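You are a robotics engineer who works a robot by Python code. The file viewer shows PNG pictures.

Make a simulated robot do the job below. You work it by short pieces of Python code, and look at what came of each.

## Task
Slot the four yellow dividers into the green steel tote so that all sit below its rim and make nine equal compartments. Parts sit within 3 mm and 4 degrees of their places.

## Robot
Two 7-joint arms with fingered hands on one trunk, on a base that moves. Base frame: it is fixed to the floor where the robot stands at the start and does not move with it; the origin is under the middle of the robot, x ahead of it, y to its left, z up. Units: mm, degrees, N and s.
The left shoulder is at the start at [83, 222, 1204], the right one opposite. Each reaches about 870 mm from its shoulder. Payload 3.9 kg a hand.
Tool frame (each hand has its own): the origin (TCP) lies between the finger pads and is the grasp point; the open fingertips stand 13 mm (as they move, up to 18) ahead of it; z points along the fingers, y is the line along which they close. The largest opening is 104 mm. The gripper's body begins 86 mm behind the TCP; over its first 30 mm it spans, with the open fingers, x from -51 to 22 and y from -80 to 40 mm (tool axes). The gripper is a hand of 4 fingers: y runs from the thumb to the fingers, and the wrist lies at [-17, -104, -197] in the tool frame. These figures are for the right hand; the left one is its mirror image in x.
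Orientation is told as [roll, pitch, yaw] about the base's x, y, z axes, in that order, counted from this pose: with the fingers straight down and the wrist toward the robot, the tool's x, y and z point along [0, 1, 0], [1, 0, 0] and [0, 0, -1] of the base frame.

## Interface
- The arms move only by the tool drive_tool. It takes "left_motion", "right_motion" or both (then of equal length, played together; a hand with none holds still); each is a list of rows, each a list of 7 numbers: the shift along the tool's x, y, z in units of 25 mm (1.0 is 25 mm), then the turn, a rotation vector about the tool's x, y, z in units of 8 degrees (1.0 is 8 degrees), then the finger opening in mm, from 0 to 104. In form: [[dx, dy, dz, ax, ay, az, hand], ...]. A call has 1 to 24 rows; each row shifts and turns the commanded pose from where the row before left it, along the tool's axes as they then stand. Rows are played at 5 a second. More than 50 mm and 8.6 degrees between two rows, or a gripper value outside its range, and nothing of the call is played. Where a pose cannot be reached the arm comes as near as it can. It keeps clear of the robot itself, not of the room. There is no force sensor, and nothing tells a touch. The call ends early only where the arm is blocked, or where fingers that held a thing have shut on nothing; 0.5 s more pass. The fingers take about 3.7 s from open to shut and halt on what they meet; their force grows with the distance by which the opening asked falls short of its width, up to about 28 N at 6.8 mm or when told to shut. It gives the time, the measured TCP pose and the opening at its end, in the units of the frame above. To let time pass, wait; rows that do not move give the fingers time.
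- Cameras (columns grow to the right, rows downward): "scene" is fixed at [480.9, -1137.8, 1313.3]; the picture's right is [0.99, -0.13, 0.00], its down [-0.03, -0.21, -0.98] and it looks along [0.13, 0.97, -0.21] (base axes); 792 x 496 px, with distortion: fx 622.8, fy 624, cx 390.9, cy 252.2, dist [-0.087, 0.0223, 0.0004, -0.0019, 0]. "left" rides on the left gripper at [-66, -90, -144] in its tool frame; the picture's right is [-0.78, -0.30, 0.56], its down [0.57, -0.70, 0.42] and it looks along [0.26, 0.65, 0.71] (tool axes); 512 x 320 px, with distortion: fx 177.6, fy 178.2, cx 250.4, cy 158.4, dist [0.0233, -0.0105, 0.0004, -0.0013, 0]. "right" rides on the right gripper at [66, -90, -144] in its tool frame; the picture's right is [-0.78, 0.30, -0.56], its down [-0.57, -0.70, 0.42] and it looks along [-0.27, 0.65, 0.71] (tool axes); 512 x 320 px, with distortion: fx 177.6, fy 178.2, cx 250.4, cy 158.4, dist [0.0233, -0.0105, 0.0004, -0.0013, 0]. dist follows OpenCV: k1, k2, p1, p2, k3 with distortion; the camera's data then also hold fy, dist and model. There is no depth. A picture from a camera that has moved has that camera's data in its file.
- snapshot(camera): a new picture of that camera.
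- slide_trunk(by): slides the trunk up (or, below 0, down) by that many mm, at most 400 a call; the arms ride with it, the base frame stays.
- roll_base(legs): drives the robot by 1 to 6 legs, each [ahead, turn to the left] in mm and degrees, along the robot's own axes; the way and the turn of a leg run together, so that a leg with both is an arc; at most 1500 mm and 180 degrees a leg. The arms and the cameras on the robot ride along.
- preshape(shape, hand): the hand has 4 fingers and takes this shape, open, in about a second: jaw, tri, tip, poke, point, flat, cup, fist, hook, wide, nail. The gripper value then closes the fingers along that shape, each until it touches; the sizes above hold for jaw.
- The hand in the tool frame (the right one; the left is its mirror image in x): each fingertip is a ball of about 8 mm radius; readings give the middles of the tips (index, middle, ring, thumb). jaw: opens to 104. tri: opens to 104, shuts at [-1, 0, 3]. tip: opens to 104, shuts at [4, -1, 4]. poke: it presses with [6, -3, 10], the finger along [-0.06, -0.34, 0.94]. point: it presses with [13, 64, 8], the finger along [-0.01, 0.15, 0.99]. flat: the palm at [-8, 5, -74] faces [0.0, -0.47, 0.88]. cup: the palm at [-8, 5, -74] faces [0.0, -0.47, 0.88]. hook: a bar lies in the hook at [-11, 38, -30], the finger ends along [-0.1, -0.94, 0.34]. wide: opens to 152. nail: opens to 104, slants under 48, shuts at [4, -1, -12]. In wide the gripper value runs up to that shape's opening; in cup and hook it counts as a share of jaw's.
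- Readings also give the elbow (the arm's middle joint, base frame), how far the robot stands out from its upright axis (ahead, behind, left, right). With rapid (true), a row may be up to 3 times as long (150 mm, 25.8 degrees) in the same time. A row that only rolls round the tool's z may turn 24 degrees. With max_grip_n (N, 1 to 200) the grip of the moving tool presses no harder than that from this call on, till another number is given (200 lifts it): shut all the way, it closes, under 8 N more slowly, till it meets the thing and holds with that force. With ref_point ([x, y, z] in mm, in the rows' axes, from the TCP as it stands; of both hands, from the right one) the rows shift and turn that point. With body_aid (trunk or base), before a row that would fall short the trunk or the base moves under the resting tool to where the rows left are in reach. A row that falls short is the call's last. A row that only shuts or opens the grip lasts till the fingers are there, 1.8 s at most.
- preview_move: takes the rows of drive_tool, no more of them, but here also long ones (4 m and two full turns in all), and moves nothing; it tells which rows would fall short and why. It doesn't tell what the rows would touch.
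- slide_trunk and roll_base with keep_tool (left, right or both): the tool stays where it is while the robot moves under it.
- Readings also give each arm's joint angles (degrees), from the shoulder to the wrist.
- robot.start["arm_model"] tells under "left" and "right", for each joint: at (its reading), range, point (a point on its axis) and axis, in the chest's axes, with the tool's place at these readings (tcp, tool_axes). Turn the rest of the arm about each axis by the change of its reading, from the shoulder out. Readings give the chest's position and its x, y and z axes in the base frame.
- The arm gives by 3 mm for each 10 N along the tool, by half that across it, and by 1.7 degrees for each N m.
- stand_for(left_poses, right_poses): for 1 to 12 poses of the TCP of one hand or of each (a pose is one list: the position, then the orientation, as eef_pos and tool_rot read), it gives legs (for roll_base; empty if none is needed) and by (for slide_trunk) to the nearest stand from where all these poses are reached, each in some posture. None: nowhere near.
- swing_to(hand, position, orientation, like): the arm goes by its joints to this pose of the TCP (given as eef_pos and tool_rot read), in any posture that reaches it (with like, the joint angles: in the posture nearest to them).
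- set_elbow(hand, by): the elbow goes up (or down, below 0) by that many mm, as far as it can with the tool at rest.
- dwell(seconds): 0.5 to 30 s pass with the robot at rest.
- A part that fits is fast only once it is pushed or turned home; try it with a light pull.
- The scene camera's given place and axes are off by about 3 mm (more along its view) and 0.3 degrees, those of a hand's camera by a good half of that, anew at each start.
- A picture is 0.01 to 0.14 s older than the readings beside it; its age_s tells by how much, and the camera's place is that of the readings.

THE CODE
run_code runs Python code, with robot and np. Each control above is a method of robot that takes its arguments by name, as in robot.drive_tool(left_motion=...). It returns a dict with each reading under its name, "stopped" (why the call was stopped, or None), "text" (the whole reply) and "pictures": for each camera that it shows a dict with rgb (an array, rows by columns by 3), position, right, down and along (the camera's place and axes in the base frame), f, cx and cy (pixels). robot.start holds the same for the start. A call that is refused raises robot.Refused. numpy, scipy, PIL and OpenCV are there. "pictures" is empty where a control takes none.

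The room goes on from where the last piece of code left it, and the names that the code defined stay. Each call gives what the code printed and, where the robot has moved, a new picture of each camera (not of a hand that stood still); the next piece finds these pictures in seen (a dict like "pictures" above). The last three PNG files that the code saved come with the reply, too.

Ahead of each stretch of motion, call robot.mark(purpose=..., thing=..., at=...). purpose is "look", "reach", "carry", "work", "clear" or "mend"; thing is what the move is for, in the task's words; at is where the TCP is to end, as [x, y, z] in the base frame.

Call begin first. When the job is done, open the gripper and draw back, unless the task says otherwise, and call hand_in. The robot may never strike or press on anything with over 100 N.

Request:
begin()

```text
The code runs in /workdir/runs/start0.
t: 0.0
left_eef_pos: [538.7, 278.7, 1185.6]
left_tool_rot: [0.0, 0.1, 0.0]
left_grip_width: 103.4
left_shape: jaw
left_fingertips: [[-12.0, 59.4, 2.9], [10.7, 60.2, 4.3], [34.9, 60.2, -0.1], [-0.2, -60.0, 0.3]]
left_joint angles: [41.1, 62.1, -4.1, 123.6, 62.7, -106.1, 42.8]
left_elbow: [243.3, 456.4, 1133.6]
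right_eef_pos: [586.7, -228.5, 1155.1]
right_tool_rot: [-0.1, 0.0, 0.1]
right_grip_width: 103.8
right_shape: jaw
right_fingertips: [[12.1, 59.3, 2.7], [-10.4, 59.6, 3.5], [-34.9, 59.3, -0.2], [-0.3, -59.6, 0.8]]
right_joint angles: [61.7, 74.9, -31.7, 98.6, -107.2, 84.8, -146.1]
right_elbow: [247.4, -459.8, 1223.8]
trunk travel left (down, up): [-652.0, 288.0]
robot x, y, heading: [5.3, 4.8, -0.0]
stands out: [663.0, 235.0, 536.0, 536.0]
chest position: [0.4, -0.0, 1198.9]
chest axes: [[1.0, 0.0, -0.0002], [0.0, 1.0, 0.0], [0.0002, 0.0, 1.0]]
at 0 s; pictures: scene, right, left
```

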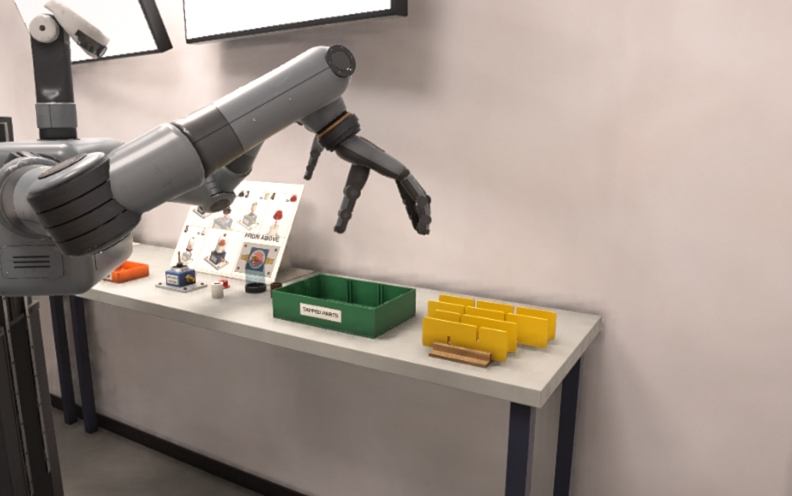

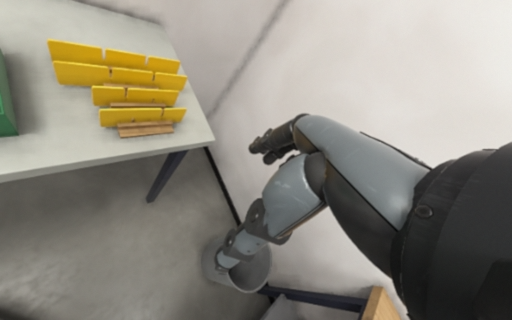

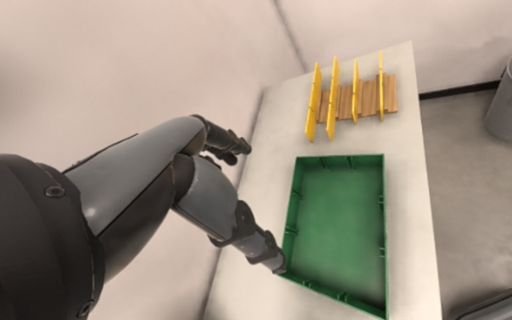

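```python
import cv2, json
from PIL import Image
S=robot.start
print(S.keys())
for k,p in S['pictures'].items():
    print(k,{a:(b if a!='rgb' else b.shape) for a,b in p.items()})
print(S['arm_model'])
def crop(p,box,s,name):
    im=Image.fromarray(p['rgb']).crop(box); im=im.resize((im.width*s,im.height*s),Image.BICUBIC); im.save(name)
crop(S['pictures']['scene'],(260,250,580,390),4,'a.png')
crop(S['pictures']['right'],(0,20,220,160),6,'b.png')
crop(S['pictures']['left'],(260,30,440,320),4,'c.png')
```

```text
dict_keys(['stopped', 'text', 't', 'left_eef_pos', 'left_tool_rot', 'left_grip_width', 'left_shape', 'left_fingertips', 'left_joint angles', 'left_elbow', 'right_eef_pos', 'right_tool_rot', 'right_grip_width', 'right_shape', 'right_fingertips', 'right_joint angles', 'right_elbow', 'trunk travel left (down, up)', 'robot x, y, heading', 'stands out', 'chest position', 'chest axes', 'pictures', 'arm_model'])
scene {'position': array([  480.9, -1137.8,  1313.3]), 'right': array([ 0.991 , -0.1338,  0.    ]), 'down': array([-0.0287, -0.2126, -0.9767]), 'along': array([ 0.1306,  0.9679, -0.2146]), 'f': 622.8, 'cx': 390.9, 'cy': 252.2, 'fy': 624.0, 'dist': array([-0.087 ,  0.0223,  0.0004, -0.0019,  0.    ]), 'model': 'radial', 'age_s': 0.101, 'rgb': (496, 792, 3)}
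right {'position': array([ 497. , -161.7, 1297.7]), 'right': array([ 0.2951, -0.7767,  0.5565]), 'down': array([-0.7012, -0.5717, -0.4261]), 'along': array([ 0.649 , -0.2644, -0.7134]), 'f': 177.6, 'cx': 250.4, 'cy': 158.4, 'fy': 178.2, 'dist': array([ 0.0233, -0.0105,  0.0004, -0.0013,  0.    ]), 'model': 'radial', 'age_s': 0.018, 'rgb': (320, 512, 3)}
left {'position': array([ 451. ,  211.9, 1329.6]), 'right': array([-0.2968, -0.7759, -0.5566]), 'down': array([-0.7012,  0.5727, -0.4245]), 'along': array([ 0.6482,  0.2643, -0.7141]), 'f': 177.6, 'cx': 250.4, 'cy': 158.4, 'fy': 178.2, 'dist': array([ 0.0233, -0.0105,  0.0004, -0.0013,  0.    ]), 'model': 'radial', 'age_s': 0.042, 'rgb': (320, 512, 3)}
{'left': {'at': [41.08, 62.12, -4.12, 123.63, 62.7, -106.08, 42.85], 'range': [[-66.0, 170.0], [-23.0, 147.0], [-147.0, 147.0], [2.0, 144.0], [-164.0, 164.0], [-115.0, 115.0], [-172.0, 172.0]], 'point': [[69.8, 153.5, 0.1], [83.3, 221.6, 4.9], [123.6, 293.8, -21.2], [241.2, 455.4, -65.0], [308.9, 401.0, 7.4], [434.1, 294.7, 182.1], [467.2, 294.7, 138.2]], 'axis': [[0.0001, -0.9553, -0.2955], [0.7536, -0.1942, 0.628], [-0.4653, -0.8324, 0.301], [0.4089, -0.5037, -0.7609], [-0.396, 0.6533, -0.6453], [-0.543, -0.7333, -0.4091], [-0.6018, 0.0001, 0.7986]], 'slides': [False, False, False, False, False, False, False], 'tcp': [538.5, 277.9, -14.4], 'tool_axes': [[-0.0001, 1.0, -0.0001], [1.0, 0.0001, 0.0], [0.0, -0.0001, -1.0]]}, 'right': {'at': [61.73, 74.89, -31.7, 98.63, -107.16, 84.82, -146.12], 'range': [[-66.0, 170.0], [-23.0, 147.0], [-147.0, 147.0], [2.0, 144.0], [-164.0, 164.0], [-115.0, 115.0], [-172.0, 172.0]], 'point': [[69.8, -153.5, 0.1], [87.9, -219.9, 10.4], [128.7, -296.4, 11.1], [247.6, -462.3, 25.6], [342.9, -425.8, 74.2], [481.1, -246.0, 152.3], [514.3, -246.0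, 108.4]], 'axis': [[-0.0001, -0.9553, 0.2955], [-0.4735, -0.2603, -0.8415], [0.4706, -0.8823, 0.0081], [-0.3846, -0.1969, 0.9018], [0.7145, 0.5551, 0.4259], [-0.4449, 0.8303, -0.3357], [0.6022, 0.0, -0.7983]], 'slides': [False, False, False, False, False, False, False], 'tcp': [585.7, -229.2, -44.2], 'tool_axes': [[0.0002, 1.0, 0.0001], [1.0, -0.0002, 0.0005], [0.0005, 0.0001, -1.0]]}}
at 0 s; pictures: a.png, b.png, c.png
```

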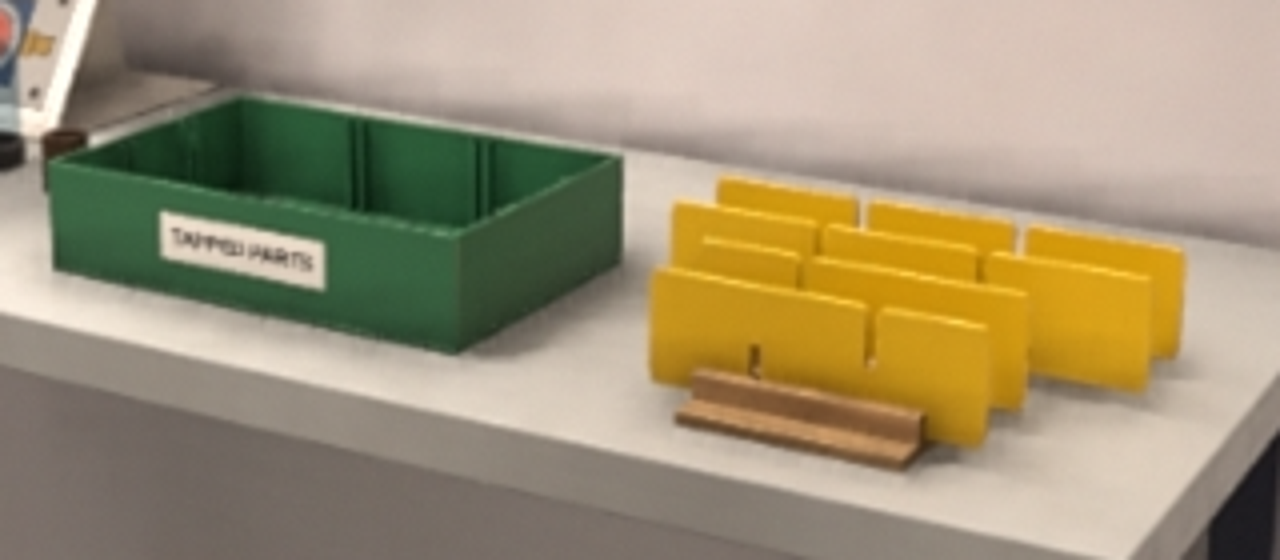

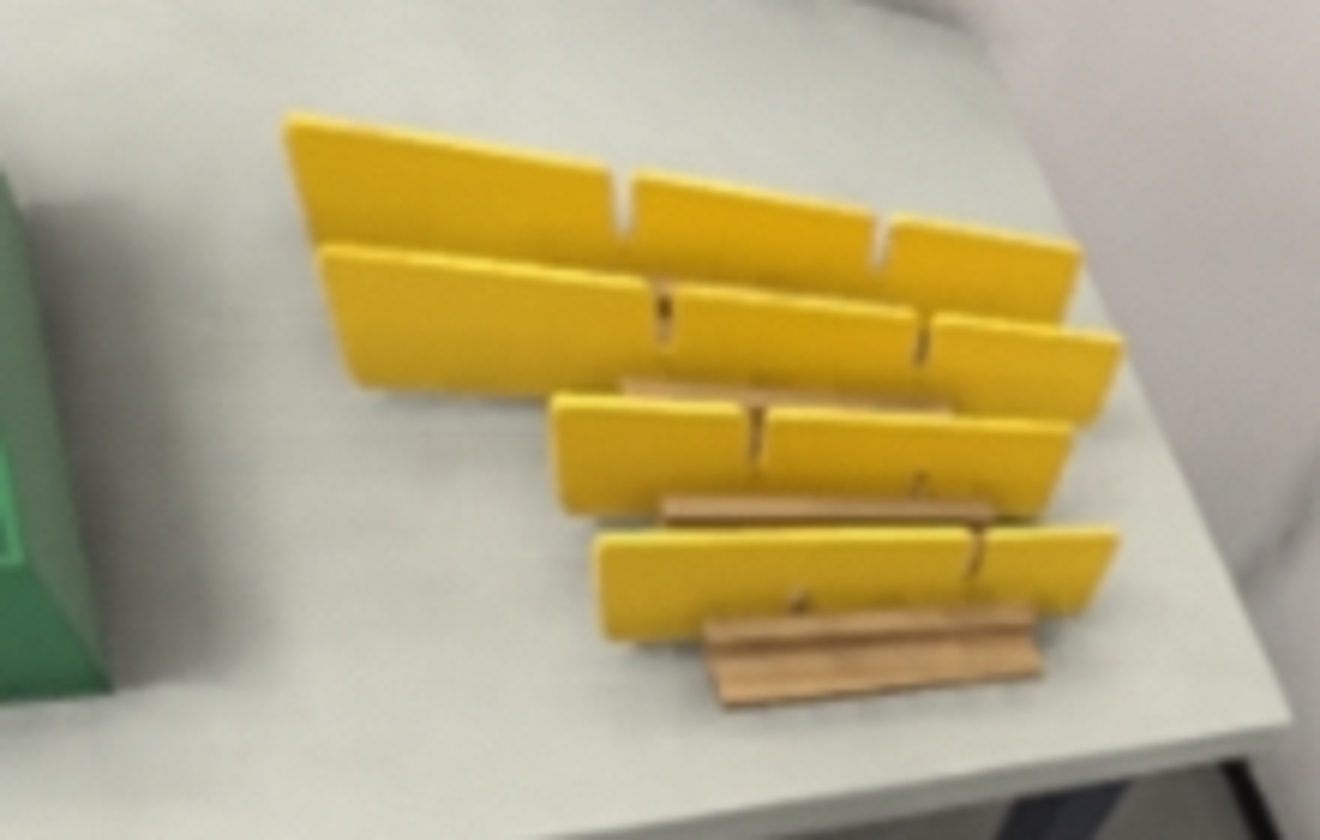

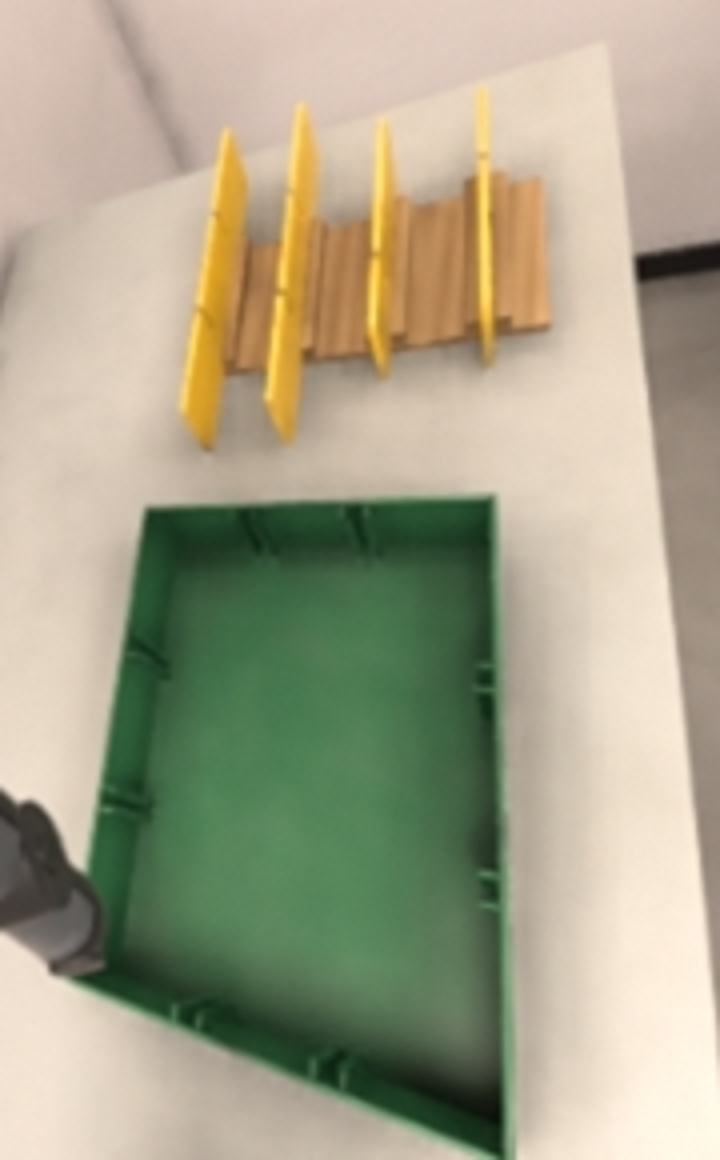

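```python
from scipy.spatial.transform import Rotation as Rot
from scipy.optimize import least_squares
np.set_printoptions(precision=2,suppress=True,linewidth=160)
def Kof(p): return np.array([[p['f'],0,p['cx']],[0,p['fy'],p['cy']],[0,0,1.]])
def Rof(p):
    R=np.array([p['right'],p['down'],p['along']],float); u,s,v=np.linalg.svd(R); return u@v
def ray(p,uv):
    x=cv2.undistortPointsIter(np.array([[uv]],float),Kof(p),np.array(p['dist'],float),None,None,(3,100,1e-9))[0,0]
    d=Rof(p).T@np.array([x[0],x[1],1]); return np.array(p['position'],float),d/np.linalg.norm(d)
def proj(p,X):
    X=np.atleast_2d(np.array(X,float)); c=(X-p['position'])@Rof(p).T
    x=c[:,0]/c[:,2]; y=c[:,1]/c[:,2]; k1,k2,p1,p2,k3=p['dist']; r2=x*x+y*y
    g=1+k1*r2+k2*r2**2+k3*r2**3
    xd=x*g+2*p1*x*y+p2*(r2+2*x*x); yd=y*g+p1*(r2+2*y*y)+2*p2*x*y
    return np.stack([p['f']*xd+p['cx'],p['fy']*yd+p['cy']],1)
def tri(obs):
    A=np.zeros((3,3));b=np.zeros(3)
    for p,uv in obs:
        o,d=ray(p,uv);M=np.eye(3)-np.outer(d,d);A+=M;b+=M@o
    X=np.linalg.solve(A,b)
    return X,[float(np.round(np.linalg.norm(proj(p,X)[0]-uv),2)) for p,uv in obs]
def onz(p,uv,z):
    o,d=ray(p,uv); return o+d*(z-o[2])/d[2]
P0=S['pictures']; sc,ri,le=P0['scene'],P0['right'],P0['left']
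a=lambda x,y:(260+(x+.5)/4-.5,250+(y+.5)/4-.5)
b=lambda x,y:(0+(x+.5)/6-.5,20+(y+.5)/6-.5)
c=lambda x,y:(260+(x+.5)/4-.5,30+(y+.5)/4-.5)
print('tote near right',tri([(sc,a(460,233)),(le,c(495,495))]))
print('tote far right',tri([(sc,a(623,155)),(le,c(146,508))]))
print('tote far left',tri([(sc,a(240,96)),(le,c(72,978))]))
print('tote near left',tri([(sc,a(50,160)),(le,c(513,1165))]))
print('tote near right bottom',tri([(sc,a(456,353)),(ri,b(112,692))]))
print('table corner',tri([(sc,(541,391.5)),(ri,b(1292,718)),(le,c(607,42))]))
for n,s,r,l in [('L far left',(718,178),(285,117),(181,410)),('L far right',(1186,252),(1080,243),(227,128)),('L2 left',(672,202),(318,247),(266,400)),('L2 right',(1151,275),(1124,337),(301,103)),('S2 left',(702,238),(551,396),(372,332)),('S2 right',(1029,291),(1075,424),(383,118)),('S1 left',(651,268),(594,537),(486,338)),('S1 right',(988,323),(1119,529),(483,87))]:
    print(n,tri([(sc,a(*s)),(ri,b(*r)),(le,c(*l))]))
print('S1 left bottom',tri([(sc,a(651,383)),(ri,b(603,641))]))
print('S1 right bottom',tri([(sc,a(986,448)),(ri,b(1083,613))]))
```

```text
tote near right (array([613.24,  92.32, 923.71]), [0.19, 0.21])
tote far right (array([725.92, 240.01, 921.12]), [0.79, 0.69])
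tote far left (array([507.64, 408.18, 920.42]), [0.44, 0.63])
tote near left (array([394.57, 261.2 , 923.45]), [0.0, 0.01])
tote near right bottom (array([611.97,  99.01, 855.68]), [0.43, 0.62])
table corner (array([ 872.89, -192.73,  855.5 ]), [3.31, 1.29, 2.15])
L far left (array([771.53, 184.8 , 924.32]), [2.05, 1.78, 1.51])
L far right (array([982.15,  22.14, 924.89]), [2.88, 1.89, 1.67])
L2 left (array([737.02, 141.22, 924.83]), [2.25, 1.87, 1.73])
L2 right (array([945.96, -21.75, 926.77]), [2.12, 0.92, 1.27])
S2 left (array([737.65,  70.49, 924.99]), [1.38, 1.46, 0.68])
S2 right (array([877.01, -38.2 , 927.27]), [2.06, 1.1, 1.32])
S1 left (array([701.57,  31.2 , 919.65]), [0.56, 2.64, 2.64])
S1 right (array([842.02, -81.64, 927.63]), [1.92, 1.03, 1.48])
S1 left bottom (array([704.34,  30.37, 860.56]), [0.8, 0.79])
S1 right bottom (array([844.09, -80.21, 862.15]), [0.61, 0.4])
at 0 s; pictures: none, as the robot has not moved
```

```python
th=np.radians(52.3); V=np.array([np.cos(th),np.sin(th),0]); U=np.array([np.sin(th),-np.cos(th),0])
uv_=lambda X:np.array([X@U,X@V,X[2]])
for n,p,px,z in [('skirt',ri,(204,149),0),('skirt',ri,(237,228),0),('skirt L',le,(420,99),0),('skirt L',le,(498,87),0),('leg foot',ri,(149,202),0),('bucket base',ri,(205,262),0),('bucket L',le,(487,125),0),('bench leg',ri,(262,290),0),('bench top',ri,(376,286),850),('table back',sc,(601,316),855),('table front left',sc,(100,290),855),('leg',sc,(91,432),0),('leg',sc,(72,422),0),('base',le,(470,316),150),('base',le,(511,300),150),('edge',le,(441,318),855),('edge',ri,(0,175),855)]:
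    print(n,uv_(onz(p,px,z)),onz(p,px,z))
crop(sc,(0,0,792,496),2,'a.png');crop(ri,(0,0,512,320),3,'b.png');crop(le,(0,0,512,320),3,'c.png')
```

```text
skirt [1270.54  714.98    0.  ] [1442.51 -211.26    0.  ]
skirt [1256.42    3.29    0.  ] [ 996.12 -765.73    0.  ]
skirt L [1286.77  255.54    0.  ] [1174.39 -584.7     0.  ]
skirt L [1283.77  -76.8     0.  ] [ 968.79 -845.82    0.  ]
leg foot [750.16 427.86   0.  ] [ 855.2  -120.21    0.  ]
bucket base [938.   -72.14   0.  ] [ 698.05 -630.69    0.  ]
bucket L [1039.29    2.22    0.  ] [ 823.67 -633.8     0.  ]
bench leg [1242.48 -460.53    0.  ] [  701.45 -1124.19     0.  ]
bench top [1227.24 -353.88  850.  ] [  754.61 -1030.49   850.  ]
table back [812.59 842.29 855.  ] [1158.02  169.52  855.  ]
table front left [-413.73  389.79  855.  ] [-88.98 561.42 855.  ]
leg [-1231.51   815.68     0.  ] [-475.59 1398.49    0.  ]
leg [-1384.91   826.01     0.  ] [-590.65 1500.47    0.  ]
base [125.42 202.69 150.  ] [223.19  83.67 150.  ]
base [212.42  86.1  150.  ] [220.72 -61.78 150.  ]
edge [171.38 380.13 855.  ] [368.06 195.96 855.  ]
edge [396.06 382.33 855.  ] [547.18  60.31 855.  ]
at 0 s; pictures: a.png, b.png, c.png
```

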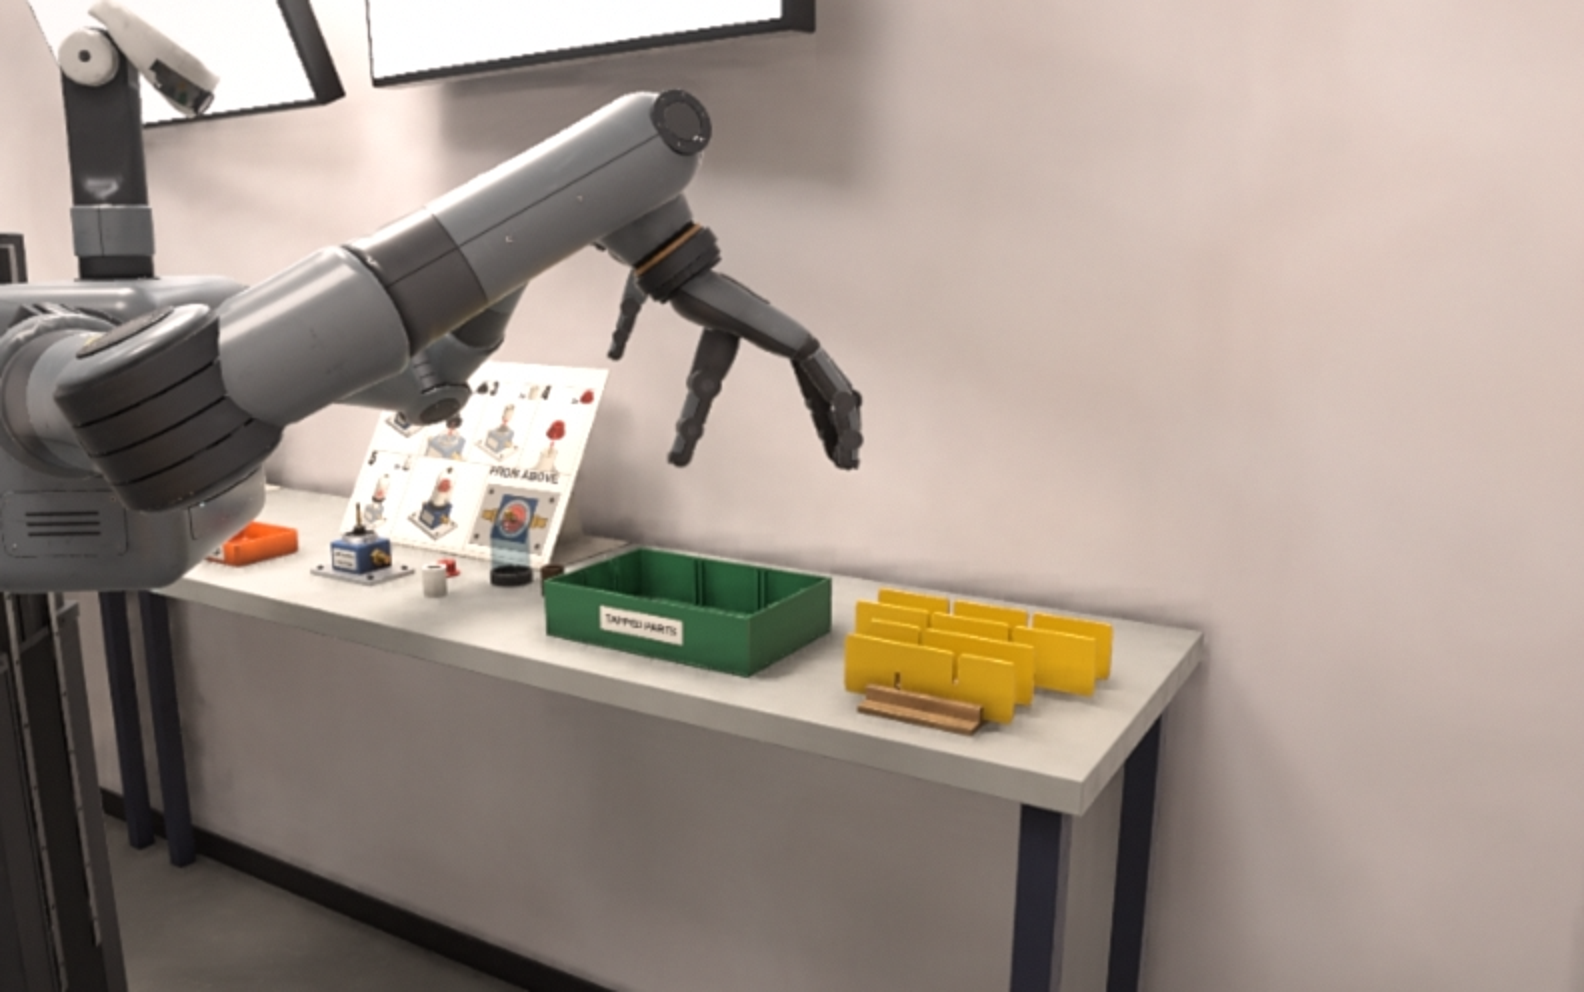

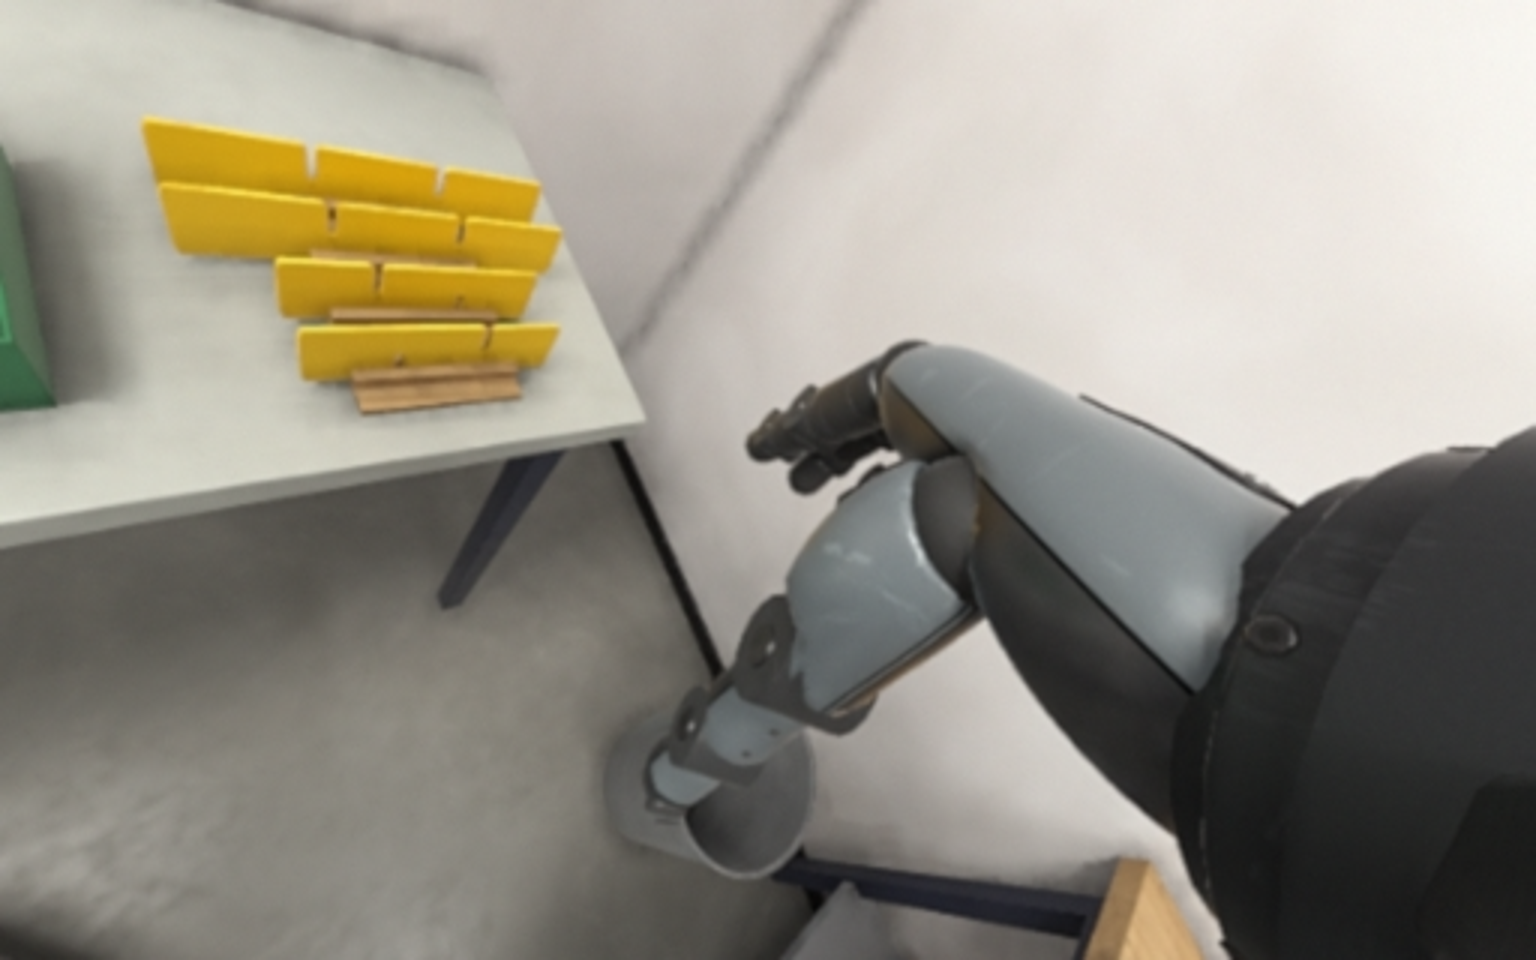

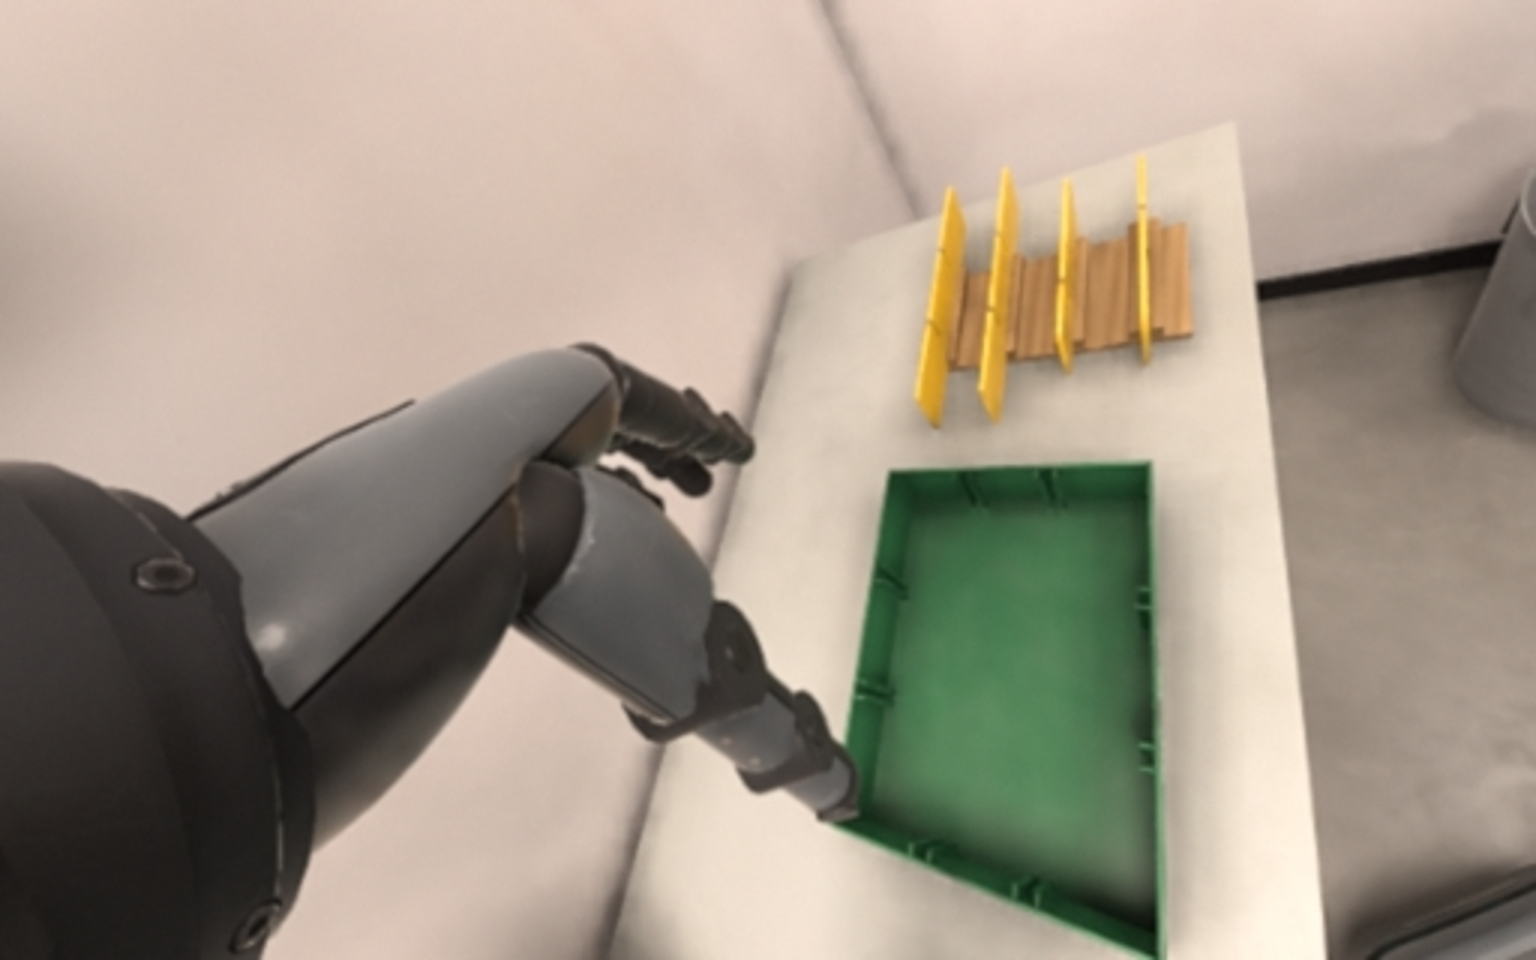

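```python
AM=S['arm_model']
def fk(h,q,full=False):
    m=AM[h];R=np.eye(3);t=np.zeros(3);pts=[];axs=[]
    for i in range(7):
        ax=np.array(m['axis'][i]);ax/=np.linalg.norm(ax);pt=np.array(m['point'][i])
        pts.append(R@pt+t);axs.append(R@ax)
        Ri=Rot.from_rotvec(ax*np.radians(q[i]-m['at'][i])).as_matrix()
        t=t+R@(pt-Ri@pt);R=R@Ri
    p=R@np.array(m['tcp'])+t;Rt=R@np.array(m['tool_axes']).T
    return (p,Rt,np.array(pts),np.array(axs)) if full else (p,Rt)
R0=np.array([[0,1,0],[1,0,0],[0,0,-1.]]).T
def rpy2R(r): return Rot.from_euler('xyz',r,degrees=True).as_matrix()@R0
def R2rpy(R): return Rot.from_matrix(R@R0.T).as_euler('xyz',degrees=True)
def ik(h,p,R,q0):
    rg=np.array(AM[h]['range']);q0=np.clip(q0,rg[:,0]+.5,rg[:,1]-.5)
    def f(q):
        pp,RR=fk(h,q);return np.r_[pp-p,Rot.from_matrix(RR@R.T).as_rotvec()*300,0.02*(q-q0)]
    r=least_squares(f,q0,bounds=(rg[:,0],rg[:,1]));return r.x,np.linalg.norm(r.fun[:6])
def follow(h,q,p,R,n=6):
    p0,Ra=fk(h,q);rv=Rot.from_matrix(R@Ra.T).as_rotvec()
    for s in np.linspace(0,1,n+1)[1:]:
        q,e=ik(h,p0+(p-p0)*s,Rot.from_rotvec(rv*s).as_matrix()@Ra,q)
    return q,e
for us,vs,zc in [(460,30,1199),(460,80,1199)]:
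    print(us,vs,zc)
    W=lambda u,v,z:np.array([v-vs,us-u,z-zc])
    for h,seq in [('right',[(626,562,910,[0,0,0]),(290,509,910,[0,0,0]),(626,452,910,[0,0,0]),(335,539,910,[0,0,90]),(245,539,910,[0,0,90]),(626,618,910,[0,0,0]),(480,500,1100,[90,0,0]),(626,506,910,[0,0,0]),(335,539,910,[0,0,-90])]),
                  ('left',[(626,506,910,[0,0,0]),(626,506,1010,[0,0,0]),(245,539,1000,[0,0,-90]),(245,539,910,[0,0,-90]),(335,539,910,[0,0,-90]),(440,500,1100,[-90,0,0]),(290,569,910,[0,0,0])])]:
        q=np.array(AM[h]['at'])
        for u,v,z,r in seq:
            q,e=follow(h,q,W(u,v,z),rpy2R(r));print(h,u,v,z,r,q.round(0),round(e,1),fk(h,q,1)[2][3].round(0))
```

```text
460 30 1199
right 626 562 910 [0, 0, 0] [  41.   68.  -45.  115. -134.   69. -124.] 0.0 [ 230. -463.  -63.]
right 290 509 910 [0, 0, 0] [  63.    9.  -60.   88. -156.   95. -104.] 0.0 [ 348. -190. -117.]
right 626 452 910 [0, 0, 0] [  37.   81.  -47.  137. -136.   70. -109.] 0.0 [ 185. -492.  -22.]
right 335 539 910 [0, 0, 90] [ 108.   31. -116.   96.  -90.   10. -172.] 96.1 [ 367. -236.  110.]
right 245 539 910 [0, 0, 90] [ 102.   21. -106.   83.  -90.   19. -172.] 96.3 [ 376. -190.   70.]
right 626 618 910 [0, 0, 0] [  93.   67. -105.  101. -118.   44. -109.] 0.0 [ 298. -410.   85.]
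right 480 500 1100 [90, 0, 0] [   6.   57.  -30.  124.  -54.    7. -165.] 0.0 [ 124. -455. -168.]
right 626 506 910 [0, 0, 0] [  51.   79.  -59.  127. -133.   65. -111.] 0.0 [ 219. -479.   -5.]
right 335 539 910 [0, 0, -90] [  87.  -10.  -71.   32. -121.  115.  -36.] 0.0 [336. -70. -30.]
left 626 506 910 [0, 0, 0] [ 57.   8. -73.  98.  19. -98.  90.] 0.0 [ 326.  192. -154.]
left 626 506 1010 [0, 0, 0] [  63.    6.  -63.  102.   25. -109.   86.] 0.0 [ 343.  175. -121.]
left 245 539 1000 [0, 0, -90] [ 30.  57. -12. 111.  99. -92. -46.] 0.0 [ 218.  448. -118.]
left 245 539 910 [0, 0, -90] [ 24.  54. -18. 108.  91. -85. -53.] 0.0 [ 199.  441. -148.]
left 335 539 910 [0, 0, -90] [ 29.  46. -27. 111.  84. -82. -43.] 0.0 [ 230.  408. -163.]
left 440 500 1100 [-90, 0, 0] [ -6.  18. -14. 141.  58. -45.  62.] 0.0 [  66.  305. -279.]
left 290 569 910 [0, 0, 0] [ 19.  46. -35. 124.  21. -83.  53.] 0.0 [ 186.  413. -190.]
460 80 1199
right 626 562 910 [0, 0, 0] [  37.   73.  -43.  125. -135.   70. -118.] 0.0 [ 207. -479.  -52.]
right 290 509 910 [0, 0, 0] [  60.    8.  -61.   96. -158.  101. -100.] 0.0 [ 340. -190. -131.]
right 626 452 910 [0, 0, 0] [   9.   72.  -21.  144. -141.   79. -119.] 8.7 [ 126. -493.  -93.]
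right 335 539 910 [0, 0, 90] [ 107.   33. -114.  101.  -90.   13. -172.] 73.4 [ 366. -244.  110.]
right 245 539 910 [0, 0, 90] [ 101.   21. -103.   88.  -90.   22. -172.] 72.6 [ 376. -194.   68.]
right 626 618 910 [0, 0, 0] [  91.   73. -102.  113. -124.   49. -103.] 0.0 [ 276. -432.   83.]
right 480 500 1100 [90, 0, 0] [  80.   90. -109.  133.  -90.  -34. -101.] 0.0 [ 200. -482.   67.]
right 626 506 910 [0, 0, 0] [  87.   84. -100.  137. -134.   59.  -92.] 0.0 [ 230. -464.   83.]
right 335 539 910 [0, 0, -90] [  89.   -4.  -80.   49. -105.  115.  -23.] 0.0 [350. -93. -21.]
left 626 506 910 [0, 0, 0] [  55.    8.  -76.  105.   17. -104.   95.] 0.0 [ 320.  193. -162.]
left 626 506 1010 [0, 0, 0] [  62.    5.  -66.  110.   24. -115.   91.] 0.0 [ 338.  172. -130.]
left 245 539 1000 [0, 0, -90] [ 20.  59.  -5. 122. 100. -92. -42.] 0.0 [ 179.  462. -128.]
left 245 539 910 [0, 0, -90] [ 13.  56. -12. 119.  91. -85. -50.] 0.0 [ 156.  455. -155.]
left 335 539 910 [0, 0, -90] [ 21.  49. -23. 122.  82. -82. -39.] 0.0 [ 193.  424. -174.]
left 440 500 1100 [-90, 0, 0] [-16. -23.  -9. 144.  52. -78.  38.] 20.4 [  32.  106. -263.]
left 290 569 910 [0, 0, 0] [  3.  18. -23. 130.   1. -92.  29.] 0.0 [ 113.  301. -277.]
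at 0 s; pictures: none, as the robot has not moved
```

```python
def relrow(p0,Ra,p1,Rb,g):
    return list(Ra.T@(np.array(p1)-p0)/25)+list(np.degrees(Rot.from_matrix(Ra.T@Rb).as_rotvec())/8)+[g]
last=S
def cur(h): return np.array(last[h+'_eef_pos'],float),rpy2R(last[h+'_tool_rot'])
def prev(h,poses):
    p,R=cur(h);rows=[]
    for p1,R1 in poses:
        rows.append([float(x) for x in relrow(p,R,p1,R1,40)]);p,R=np.array(p1,float),R1
    r=robot.preview_move(**{h+'_motion':rows});return r
for us,vs,dz in [(460,30,0),(540,30,0),(540,60,-60)]:
    W=lambda u,v,z,r:(np.array([v-vs,us-u,z+dz]),rpy2R(r))
    print('STAND',us,vs,dz)
    for h,seq in [('left',[(626,452,1000,[0,0,0]),(626,452,910,[0,0,0]),(626,452,1000,[0,0,0]),(245,539,990,[0,0,90]),(245,539,910,[0,0,90])]),
              ('left',[(626,506,1000,[0,0,0]),(626,506,910,[0,0,0]),(626,506,1000,[0,0,0]),(335,539,990,[0,0,-90]),(335,539,910,[0,0,-90])]),
              ('right',[(626,452,1000,[0,0,0]),(626,452,910,[0,0,0]),(626,452,1000,[0,0,0]),(335,539,990,[0,0,90]),(335,539,910,[0,0,90])])]:
        r=prev(h,[W(*s) for s in seq]);print(h,seq[-1],r['text'])
print(r.keys())
```

```text
STAND 460 30 0
left (245, 539, 910, [0, 0, 90]) every row is in reach
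left fingertips at the last pose, as now bent (base frame): [[521.0, 273.0, 906.0], [498.0, 274.0, 905.0], [474.0, 274.0, 909.0], [509.0, 154.0, 908.0]]
left (335, 539, 910, [0, 0, -90]) every row is in reach
left fingertips at the last pose, as now bent (base frame): [[497.0, 65.0, 906.0], [520.0, 64.0, 905.0], [544.0, 64.0, 909.0], [509.0, 184.0, 908.0]]
right (335, 539, 910, [0, 0, 90]) right hand would fall short: row 4, 5 (row 4: joint 7 at its end (1 is at the shoulder); short by 105.0 mm and 31.0 degrees; another posture of the arm reaches the last pose; with body_aid the robot looks for a place from which the rows are in reach)
right fingertips at the last pose, as now bent (base frame): [[497.0, 184.0, 908.0], [520.0, 185.0, 907.0], [544.0, 184.0, 911.0], [509.0, 65.0, 909.0]]
STAND 540 30 0
left (245, 539, 910, [0, 0, 90]) every row is in reach
left fingertips at the last pose, as now bent (base frame): [[521.0, 353.0, 906.0], [498.0, 354.0, 905.0], [474.0, 354.0, 909.0], [509.0, 234.0, 908.0]]
left (335, 539, 910, [0, 0, -90]) every row is in reach
left fingertips at the last pose, as now bent (base frame): [[497.0, 145.0, 906.0], [520.0, 144.0, 905.0], [544.0, 144.0, 909.0], [509.0, 264.0, 908.0]]
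right (335, 539, 910, [0, 0, 90]) right hand would fall short: row 4, 5 (row 4: joint 7 at its end (1 is at the shoulder); short by 86.0 mm and 26.0 degrees; another posture of the arm reaches the last pose; with body_aid the robot looks for a place from which the rows are in reach)
right fingertips at the last pose, as now bent (base frame): [[497.0, 264.0, 908.0], [520.0, 265.0, 907.0], [544.0, 264.0, 911.0], [509.0, 145.0, 909.0]]
STAND 540 60 -60
left (245, 539, 910, [0, 0, 90]) every row is in reach
left fingertips at the last pose, as now bent (base frame): [[492.0, 353.0, 846.0], [469.0, 354.0, 845.0], [445.0, 354.0, 849.0], [480.0, 234.0, 848.0]]
left (335, 539, 910, [0, 0, -90]) every row is in reach
left fingertips at the last pose, as now bent (base frame): [[468.0, 145.0, 846.0], [491.0, 144.0, 845.0], [515.0, 144.0, 849.0], [480.0, 264.0, 848.0]]
right (335, 539, 910, [0, 0, 90]) right hand would fall short: row 4, 5 (row 4: joint 7 at its end (1 is at the shoulder); short by 72.0 mm and 21.0 degrees; another posture of the arm reaches the last pose; with body_aid the robot looks for a place from which the rows are in reach)
right fingertips at the last pose, as now bent (base frame): [[467.0, 264.0, 848.0], [490.0, 265.0, 847.0], [514.0, 264.0, 851.0], [479.0, 145.0, 849.0]]
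dict_keys(['stopped', 'text', 'right hand would fall short', 'right fingertips at the last pose, as now bent (base frame)', 'pictures'])
at 0 s; pictures: scene
```

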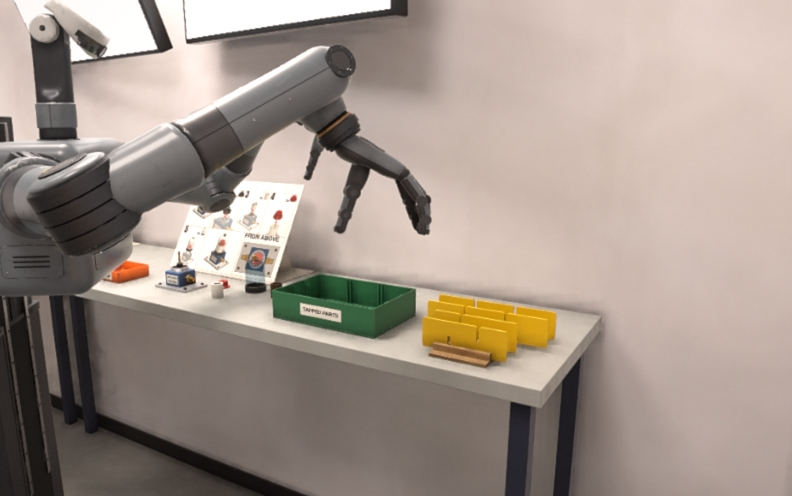

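```python
us,vs,dz=520,25,-90
W=lambda u,v,z,r:(np.array([v-vs,us-u,z+dz]),rpy2R(r))
seqL=[(626,562,1000,[0,0,0]),(626,562,910,[0,0,0]),(290,509,990,[0,0,0]),(290,509,905,[0,0,0]),(626,452,980,[0,0,0]),(626,452,910,[0,0,0]),(245,539,990,[0,0,90]),(245,539,905,[0,0,90]),(626,506,980,[0,0,0]),(335,539,990,[0,0,-90]),(335,539,905,[0,0,-90]),(440,540,1130,[-90,0,0]),(505,540,1130,[-90,0,0]),(290,569,990,[0,0,0])]
seqR=[(626,618,1000,[0,0,0]),(626,618,910,[0,0,0]),(626,618,1030,[0,0,0]),(535,540,1130,[90,0,0]),(700,540,1130,[90,0,0])]
for h,seq in [('left',seqL),('right',seqR)]:
    try: print(prev(h,[W(*s) for s in seq])['text'])
    except Exception as e: print(e)
    q=np.array(AM[h]['at'])
    for s in seq:
        p,R=W(*s);q,e=follow(h,q,p-[0,0,1199],R);print(h,s,q.round(0),round(e,1),fk(h,q,1)[2][3].round(0))
import inspect
print([m for m in dir(robot) if not m.startswith('_')])
```

```text
left hand would fall short: row 14 (row 14: joint 3, 5 at its end (1 is at the shoulder); short by 102.0 mm and 36.0 degrees; another posture of the arm reaches the last pose; with body_aid the robot looks for a place from which the rows are in reach)
left fingertips at the last pose, as now bent (base frame): [[604.0, 217.0, 896.0], [605.0, 240.0, 895.0], [605.0, 264.0, 899.0], [485.0, 229.0, 898.0]]
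left (626, 562, 1000, [0, 0, 0]) [ 53.  16. -66.  99.  19. -93.  81.] 0.0 [ 325.  237. -158.]
left (626, 562, 910, [0, 0, 0]) [ 49.  15. -73.  90.  13. -82.  84.] 0.0 [ 306.  236. -181.]
left (290, 509, 990, [0, 0, 0]) [ 21.  82. -48. 137.  28. -61.  74.] 0.0 [146. 501. -45.]
left (290, 509, 905, [0, 0, 0]) [ 16.  72. -55. 126.  14. -56.  75.] 0.0 [144. 488. -98.]
left (626, 452, 980, [0, 0, 0]) [  42.   15.  -73.  113.    7. -103.   87.] 0.0 [ 284.  245. -204.]
left (626, 452, 910, [0, 0, 0]) [ 39.  16. -79. 106.   3. -94.  90.] 0.0 [ 269.  253. -216.]
left (245, 539, 990, [0, 0, 90]) [  20.   -9.   -3.   97.  -48. -115.   80.] 0.0 [ 192.  170. -260.]
left (245, 539, 905, [0, 0, 90]) [  13.   -9.   -3.   89.  -46. -105.   88.] 0.0 [ 164.  170. -271.]
left (626, 506, 980, [0, 0, 0]) [ 13. -16. -47.  96. -30. -91.  45.] 0.0 [ 145.  118. -261.]
left (335, 539, 990, [0, 0, -90]) [  21.   20.   -2.  106.   63. -109.  -57.] 0.0 [ 208.  314. -241.]
left (335, 539, 905, [0, 0, -90]) [ 16.  20.  -6.  99.  59. -99. -66.] 0.0 [ 186.  311. -253.]
left (440, 540, 1130, [-90, 0, 0]) [  2. -21.  15. 126.  61. -82.  31.] 0.0 [ 107.  124. -271.]
left (505, 540, 1130, [-90, 0, 0]) [ -3. -23.   2. 126.  54. -73.  31.] 0.0 [  86.  111. -268.]
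left (290, 569, 990, [0, 0, 0]) [  8.  18. -12. 120.   8. -87.  21.] 0.0 [ 140.  304. -271.]
every row is in reach
right fingertips at the last pose, as now bent (base frame): [[573.0, -178.0, 1052.0], [574.0, -176.0, 1029.0], [573.0, -180.0, 1005.0], [454.0, -179.0, 1040.0]]
right (626, 618, 1000, [0, 0, 0]) [  52.   53.  -50.  100. -137.   72. -125.] 0.0 [ 292. -405.  -81.]
right (626, 618, 910, [0, 0, 0]) [  46.   48.  -55.   93. -145.   63. -123.] 0.0 [ 285. -393. -117.]
right (626, 618, 1030, [0, 0, 0]) [  54.   54.  -48.  101. -134.   75. -126.] 0.0 [ 295. -407.  -70.]
right (535, 540, 1130, [90, 0, 0]) [   3.   30.  -20.  107.  -75.   28. -164.] 0.0 [ 111. -359. -254.]
right (700, 540, 1130, [90, 0, 0]) [  -5.   31.    3.  100.  -64.   52. -172.] 0.0 [  76. -373. -249.]
['Refused', 'start']
at 0 s; pictures: scene
```

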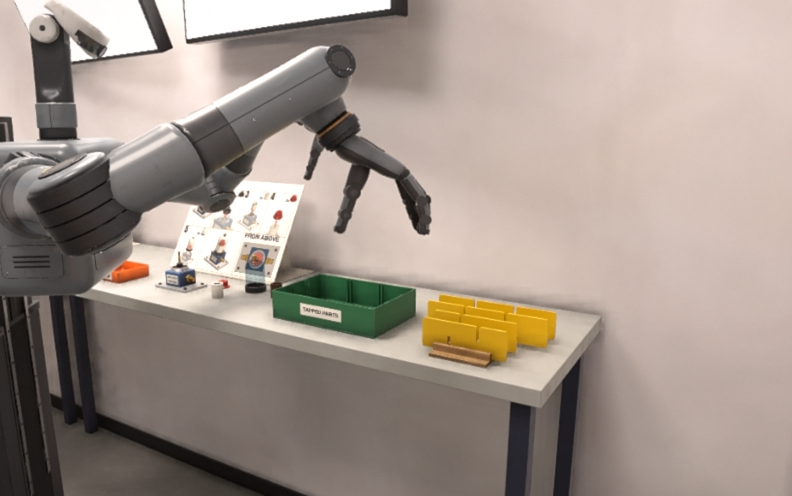

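```python
T=lambda u,v,z:U*u+V*v+np.array([0,0,z])
robot.mark(purpose='reach',thing='yellow dividers and green tote',at=[float(x) for x in T(241,564,1276)])
r=robot.slide_trunk(by=90);print(r['stopped'])
last=robot.roll_base(legs=[[120,-47],[352,0],[90,99.3]]);print(last['text'])
```

```text
None
t: 10.5
left_eef_pos: [538.6, 294.9, 1274.0]
left_tool_rot: [0.0, 0.1, 52.9]
left_grip_width: 103.9
left_shape: jaw
left_fingertips: [[-12.0, 59.4, 2.9], [10.7, 60.2, 4.3], [34.9, 60.2, -0.1], [-0.2, -60.0, 0.3]]
left_joint angles: [40.9, 62.2, -4.1, 123.7, 62.7, -106.0, 42.9]
left_elbow: [216.4, 163.0, 1225.9]
right_eef_pos: [972.4, 26.5, 1245.9]
right_tool_rot: [0.0, 0.0, 53.0]
right_grip_width: 103.8
right_shape: jaw
right_fingertips: [[12.1, 59.3, 2.7], [-10.4, 59.6, 3.5], [-34.9, 59.7, 0.0], [-0.3, -59.6, 0.8]]
right_joint angles: [61.8, 74.9, -31.8, 98.6, -107.1, 84.8, -146.1]
right_elbow: [952.6, -382.6, 1315.8]
trunk travel left (down, up): [-742.0, 198.0]
robot x, y, heading: [438.1, -302.4, 53.0]
stands out: [663.0, 241.0, 536.0, 536.0]
chest position: [436.5, -303.8, 1289.0]
chest axes: [[0.6025, 0.7981, 0.0001], [-0.7981, 0.6025, 0.0004], [0.0002, -0.0003, 1.0]]
at 11 s; pictures: scene, right, left
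```

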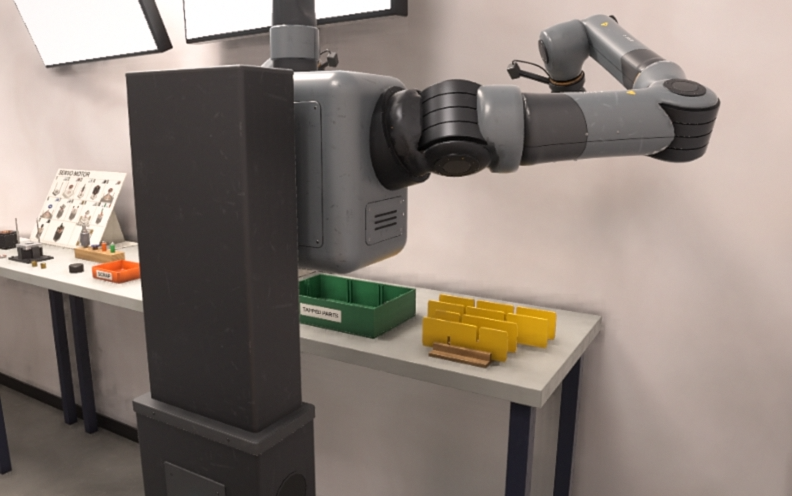

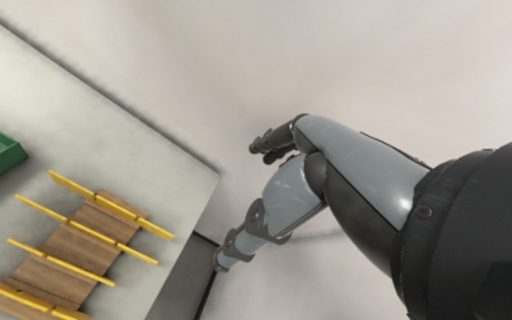

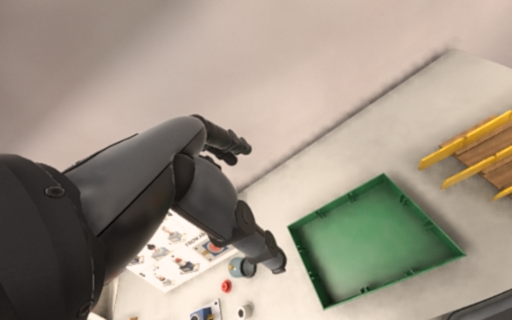

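```python
Q=Rot.from_euler('z',-52.3,degrees=True).as_matrix()  # base -> table frame (x into table, y left)
def toT(p):
    q=dict(p)
    for k in ['position','right','down','along']: q[k]=Q@np.array(p[k],float)
    return q
def pose(h,r=None):
    r=r or last; return Q@np.array(r[h+'_eef_pos'],float),Q@rpy2R(r[h+'_tool_rot'])
LOG={}
def keep(name,pics,r=None):
    r=r or last
    for k,p in pics.items():
        q=toT(p);q['cam']=k
        if k!='scene': q['hand']=pose(k,r)
        LOG[name+k[0]]=q
keep('0',P0,S);keep('1',seen)
for k,p in LOG.items():
    if 'hand' in p:
        t,R=p['hand'];print(k,R.T@(p['position']-t),(R.T@p['along']*100),(R.T@p['right']*100))
def overlay(p,segs,name,box=None,s=5,pts=None,pad=12):
    L=[proj(p,np.linspace(a,b,12)) for a,b in segs]
    H,Wd=p['rgb'].shape[:2]
    if box is None:
        A=np.vstack(L);box=(int(max(0,A[:,0].min()-pad)),int(max(0,A[:,1].min()-pad)),int(min(Wd,A[:,0].max()+pad)),int(min(H,A[:,1].max()+pad)))
        s=int(max(1,min(10,1400//(box[2]-box[0]),1100//(box[3]-box[1]))))
    im=cv2.resize(p['rgb'][box[1]:box[3],box[0]:box[2]],None,fx=s,fy=s,interpolation=cv2.INTER_CUBIC).copy()
    f=lambda A:((np.clip(A,-500,1500)-box[:2]+.5)*s-.5)
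    for l in L: cv2.polylines(im,[(f(l)*16).round().astype(np.int32)],False,(255,0,60),1,cv2.LINE_AA,4)
    if pts is not None:
        for x in f(np.array(pts)): cv2.circle(im,tuple(int(v) for v in (x*16).round()),24,(0,80,255),-1,cv2.LINE_AA,4)
    Image.fromarray(im).save(name);return box,s
def rect(c,L,H):
    c=np.array(c,float);P=[c+[0,L/2,0],c+[0,-L/2,0],c+[0,-L/2,-H],c+[0,L/2,-H]];return [(P[i],P[(i+1)%4]) for i in range(4)]
tc=[Q@np.array(x) for x in [[613.24,92.32,923],[725.92,240.01,923],[507.64,408.18,923],[394.57,261.2,923]]];print(np.array(tc))
segs=[(tc[i],tc[(i+1)%4]) for i in range(4)]+rect([452,-626,924],178,62)+rect([506,-628,924],178,62)+rect([562,-629,924],266,62)+rect([618,-630,924],266,62)
print(overlay(LOG['1l'],segs,'a.png'),overlay(LOG['1r'],segs[4:],'b.png'))
```

```text
0r [  66.71  -89.58 -142.72] [-26.43  64.85  71.39] [-77.82  29.37 -55.51]
0l [ -66.8   -87.95 -143.85] [26.43 64.94 71.3 ] [-77.59 -29.58  55.71]
1r [  66.62  -89.39 -141.4 ] [-26.61  64.78  71.38] [-77.65  29.45 -55.69]
1l [ -66.49  -91.14 -143.74] [26.59 64.86 71.33] [-77.68 -29.39  55.69]
[[ 448.06 -428.75  923.  ]
 [ 633.82 -427.59  923.  ]
 [ 633.4  -152.04  923.  ]
 [ 447.96 -152.46  923.  ]]
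((275, 69, 512, 320), 4) ((0, 158, 187, 320), 6)
at 11 s; pictures: a.png, b.png
```

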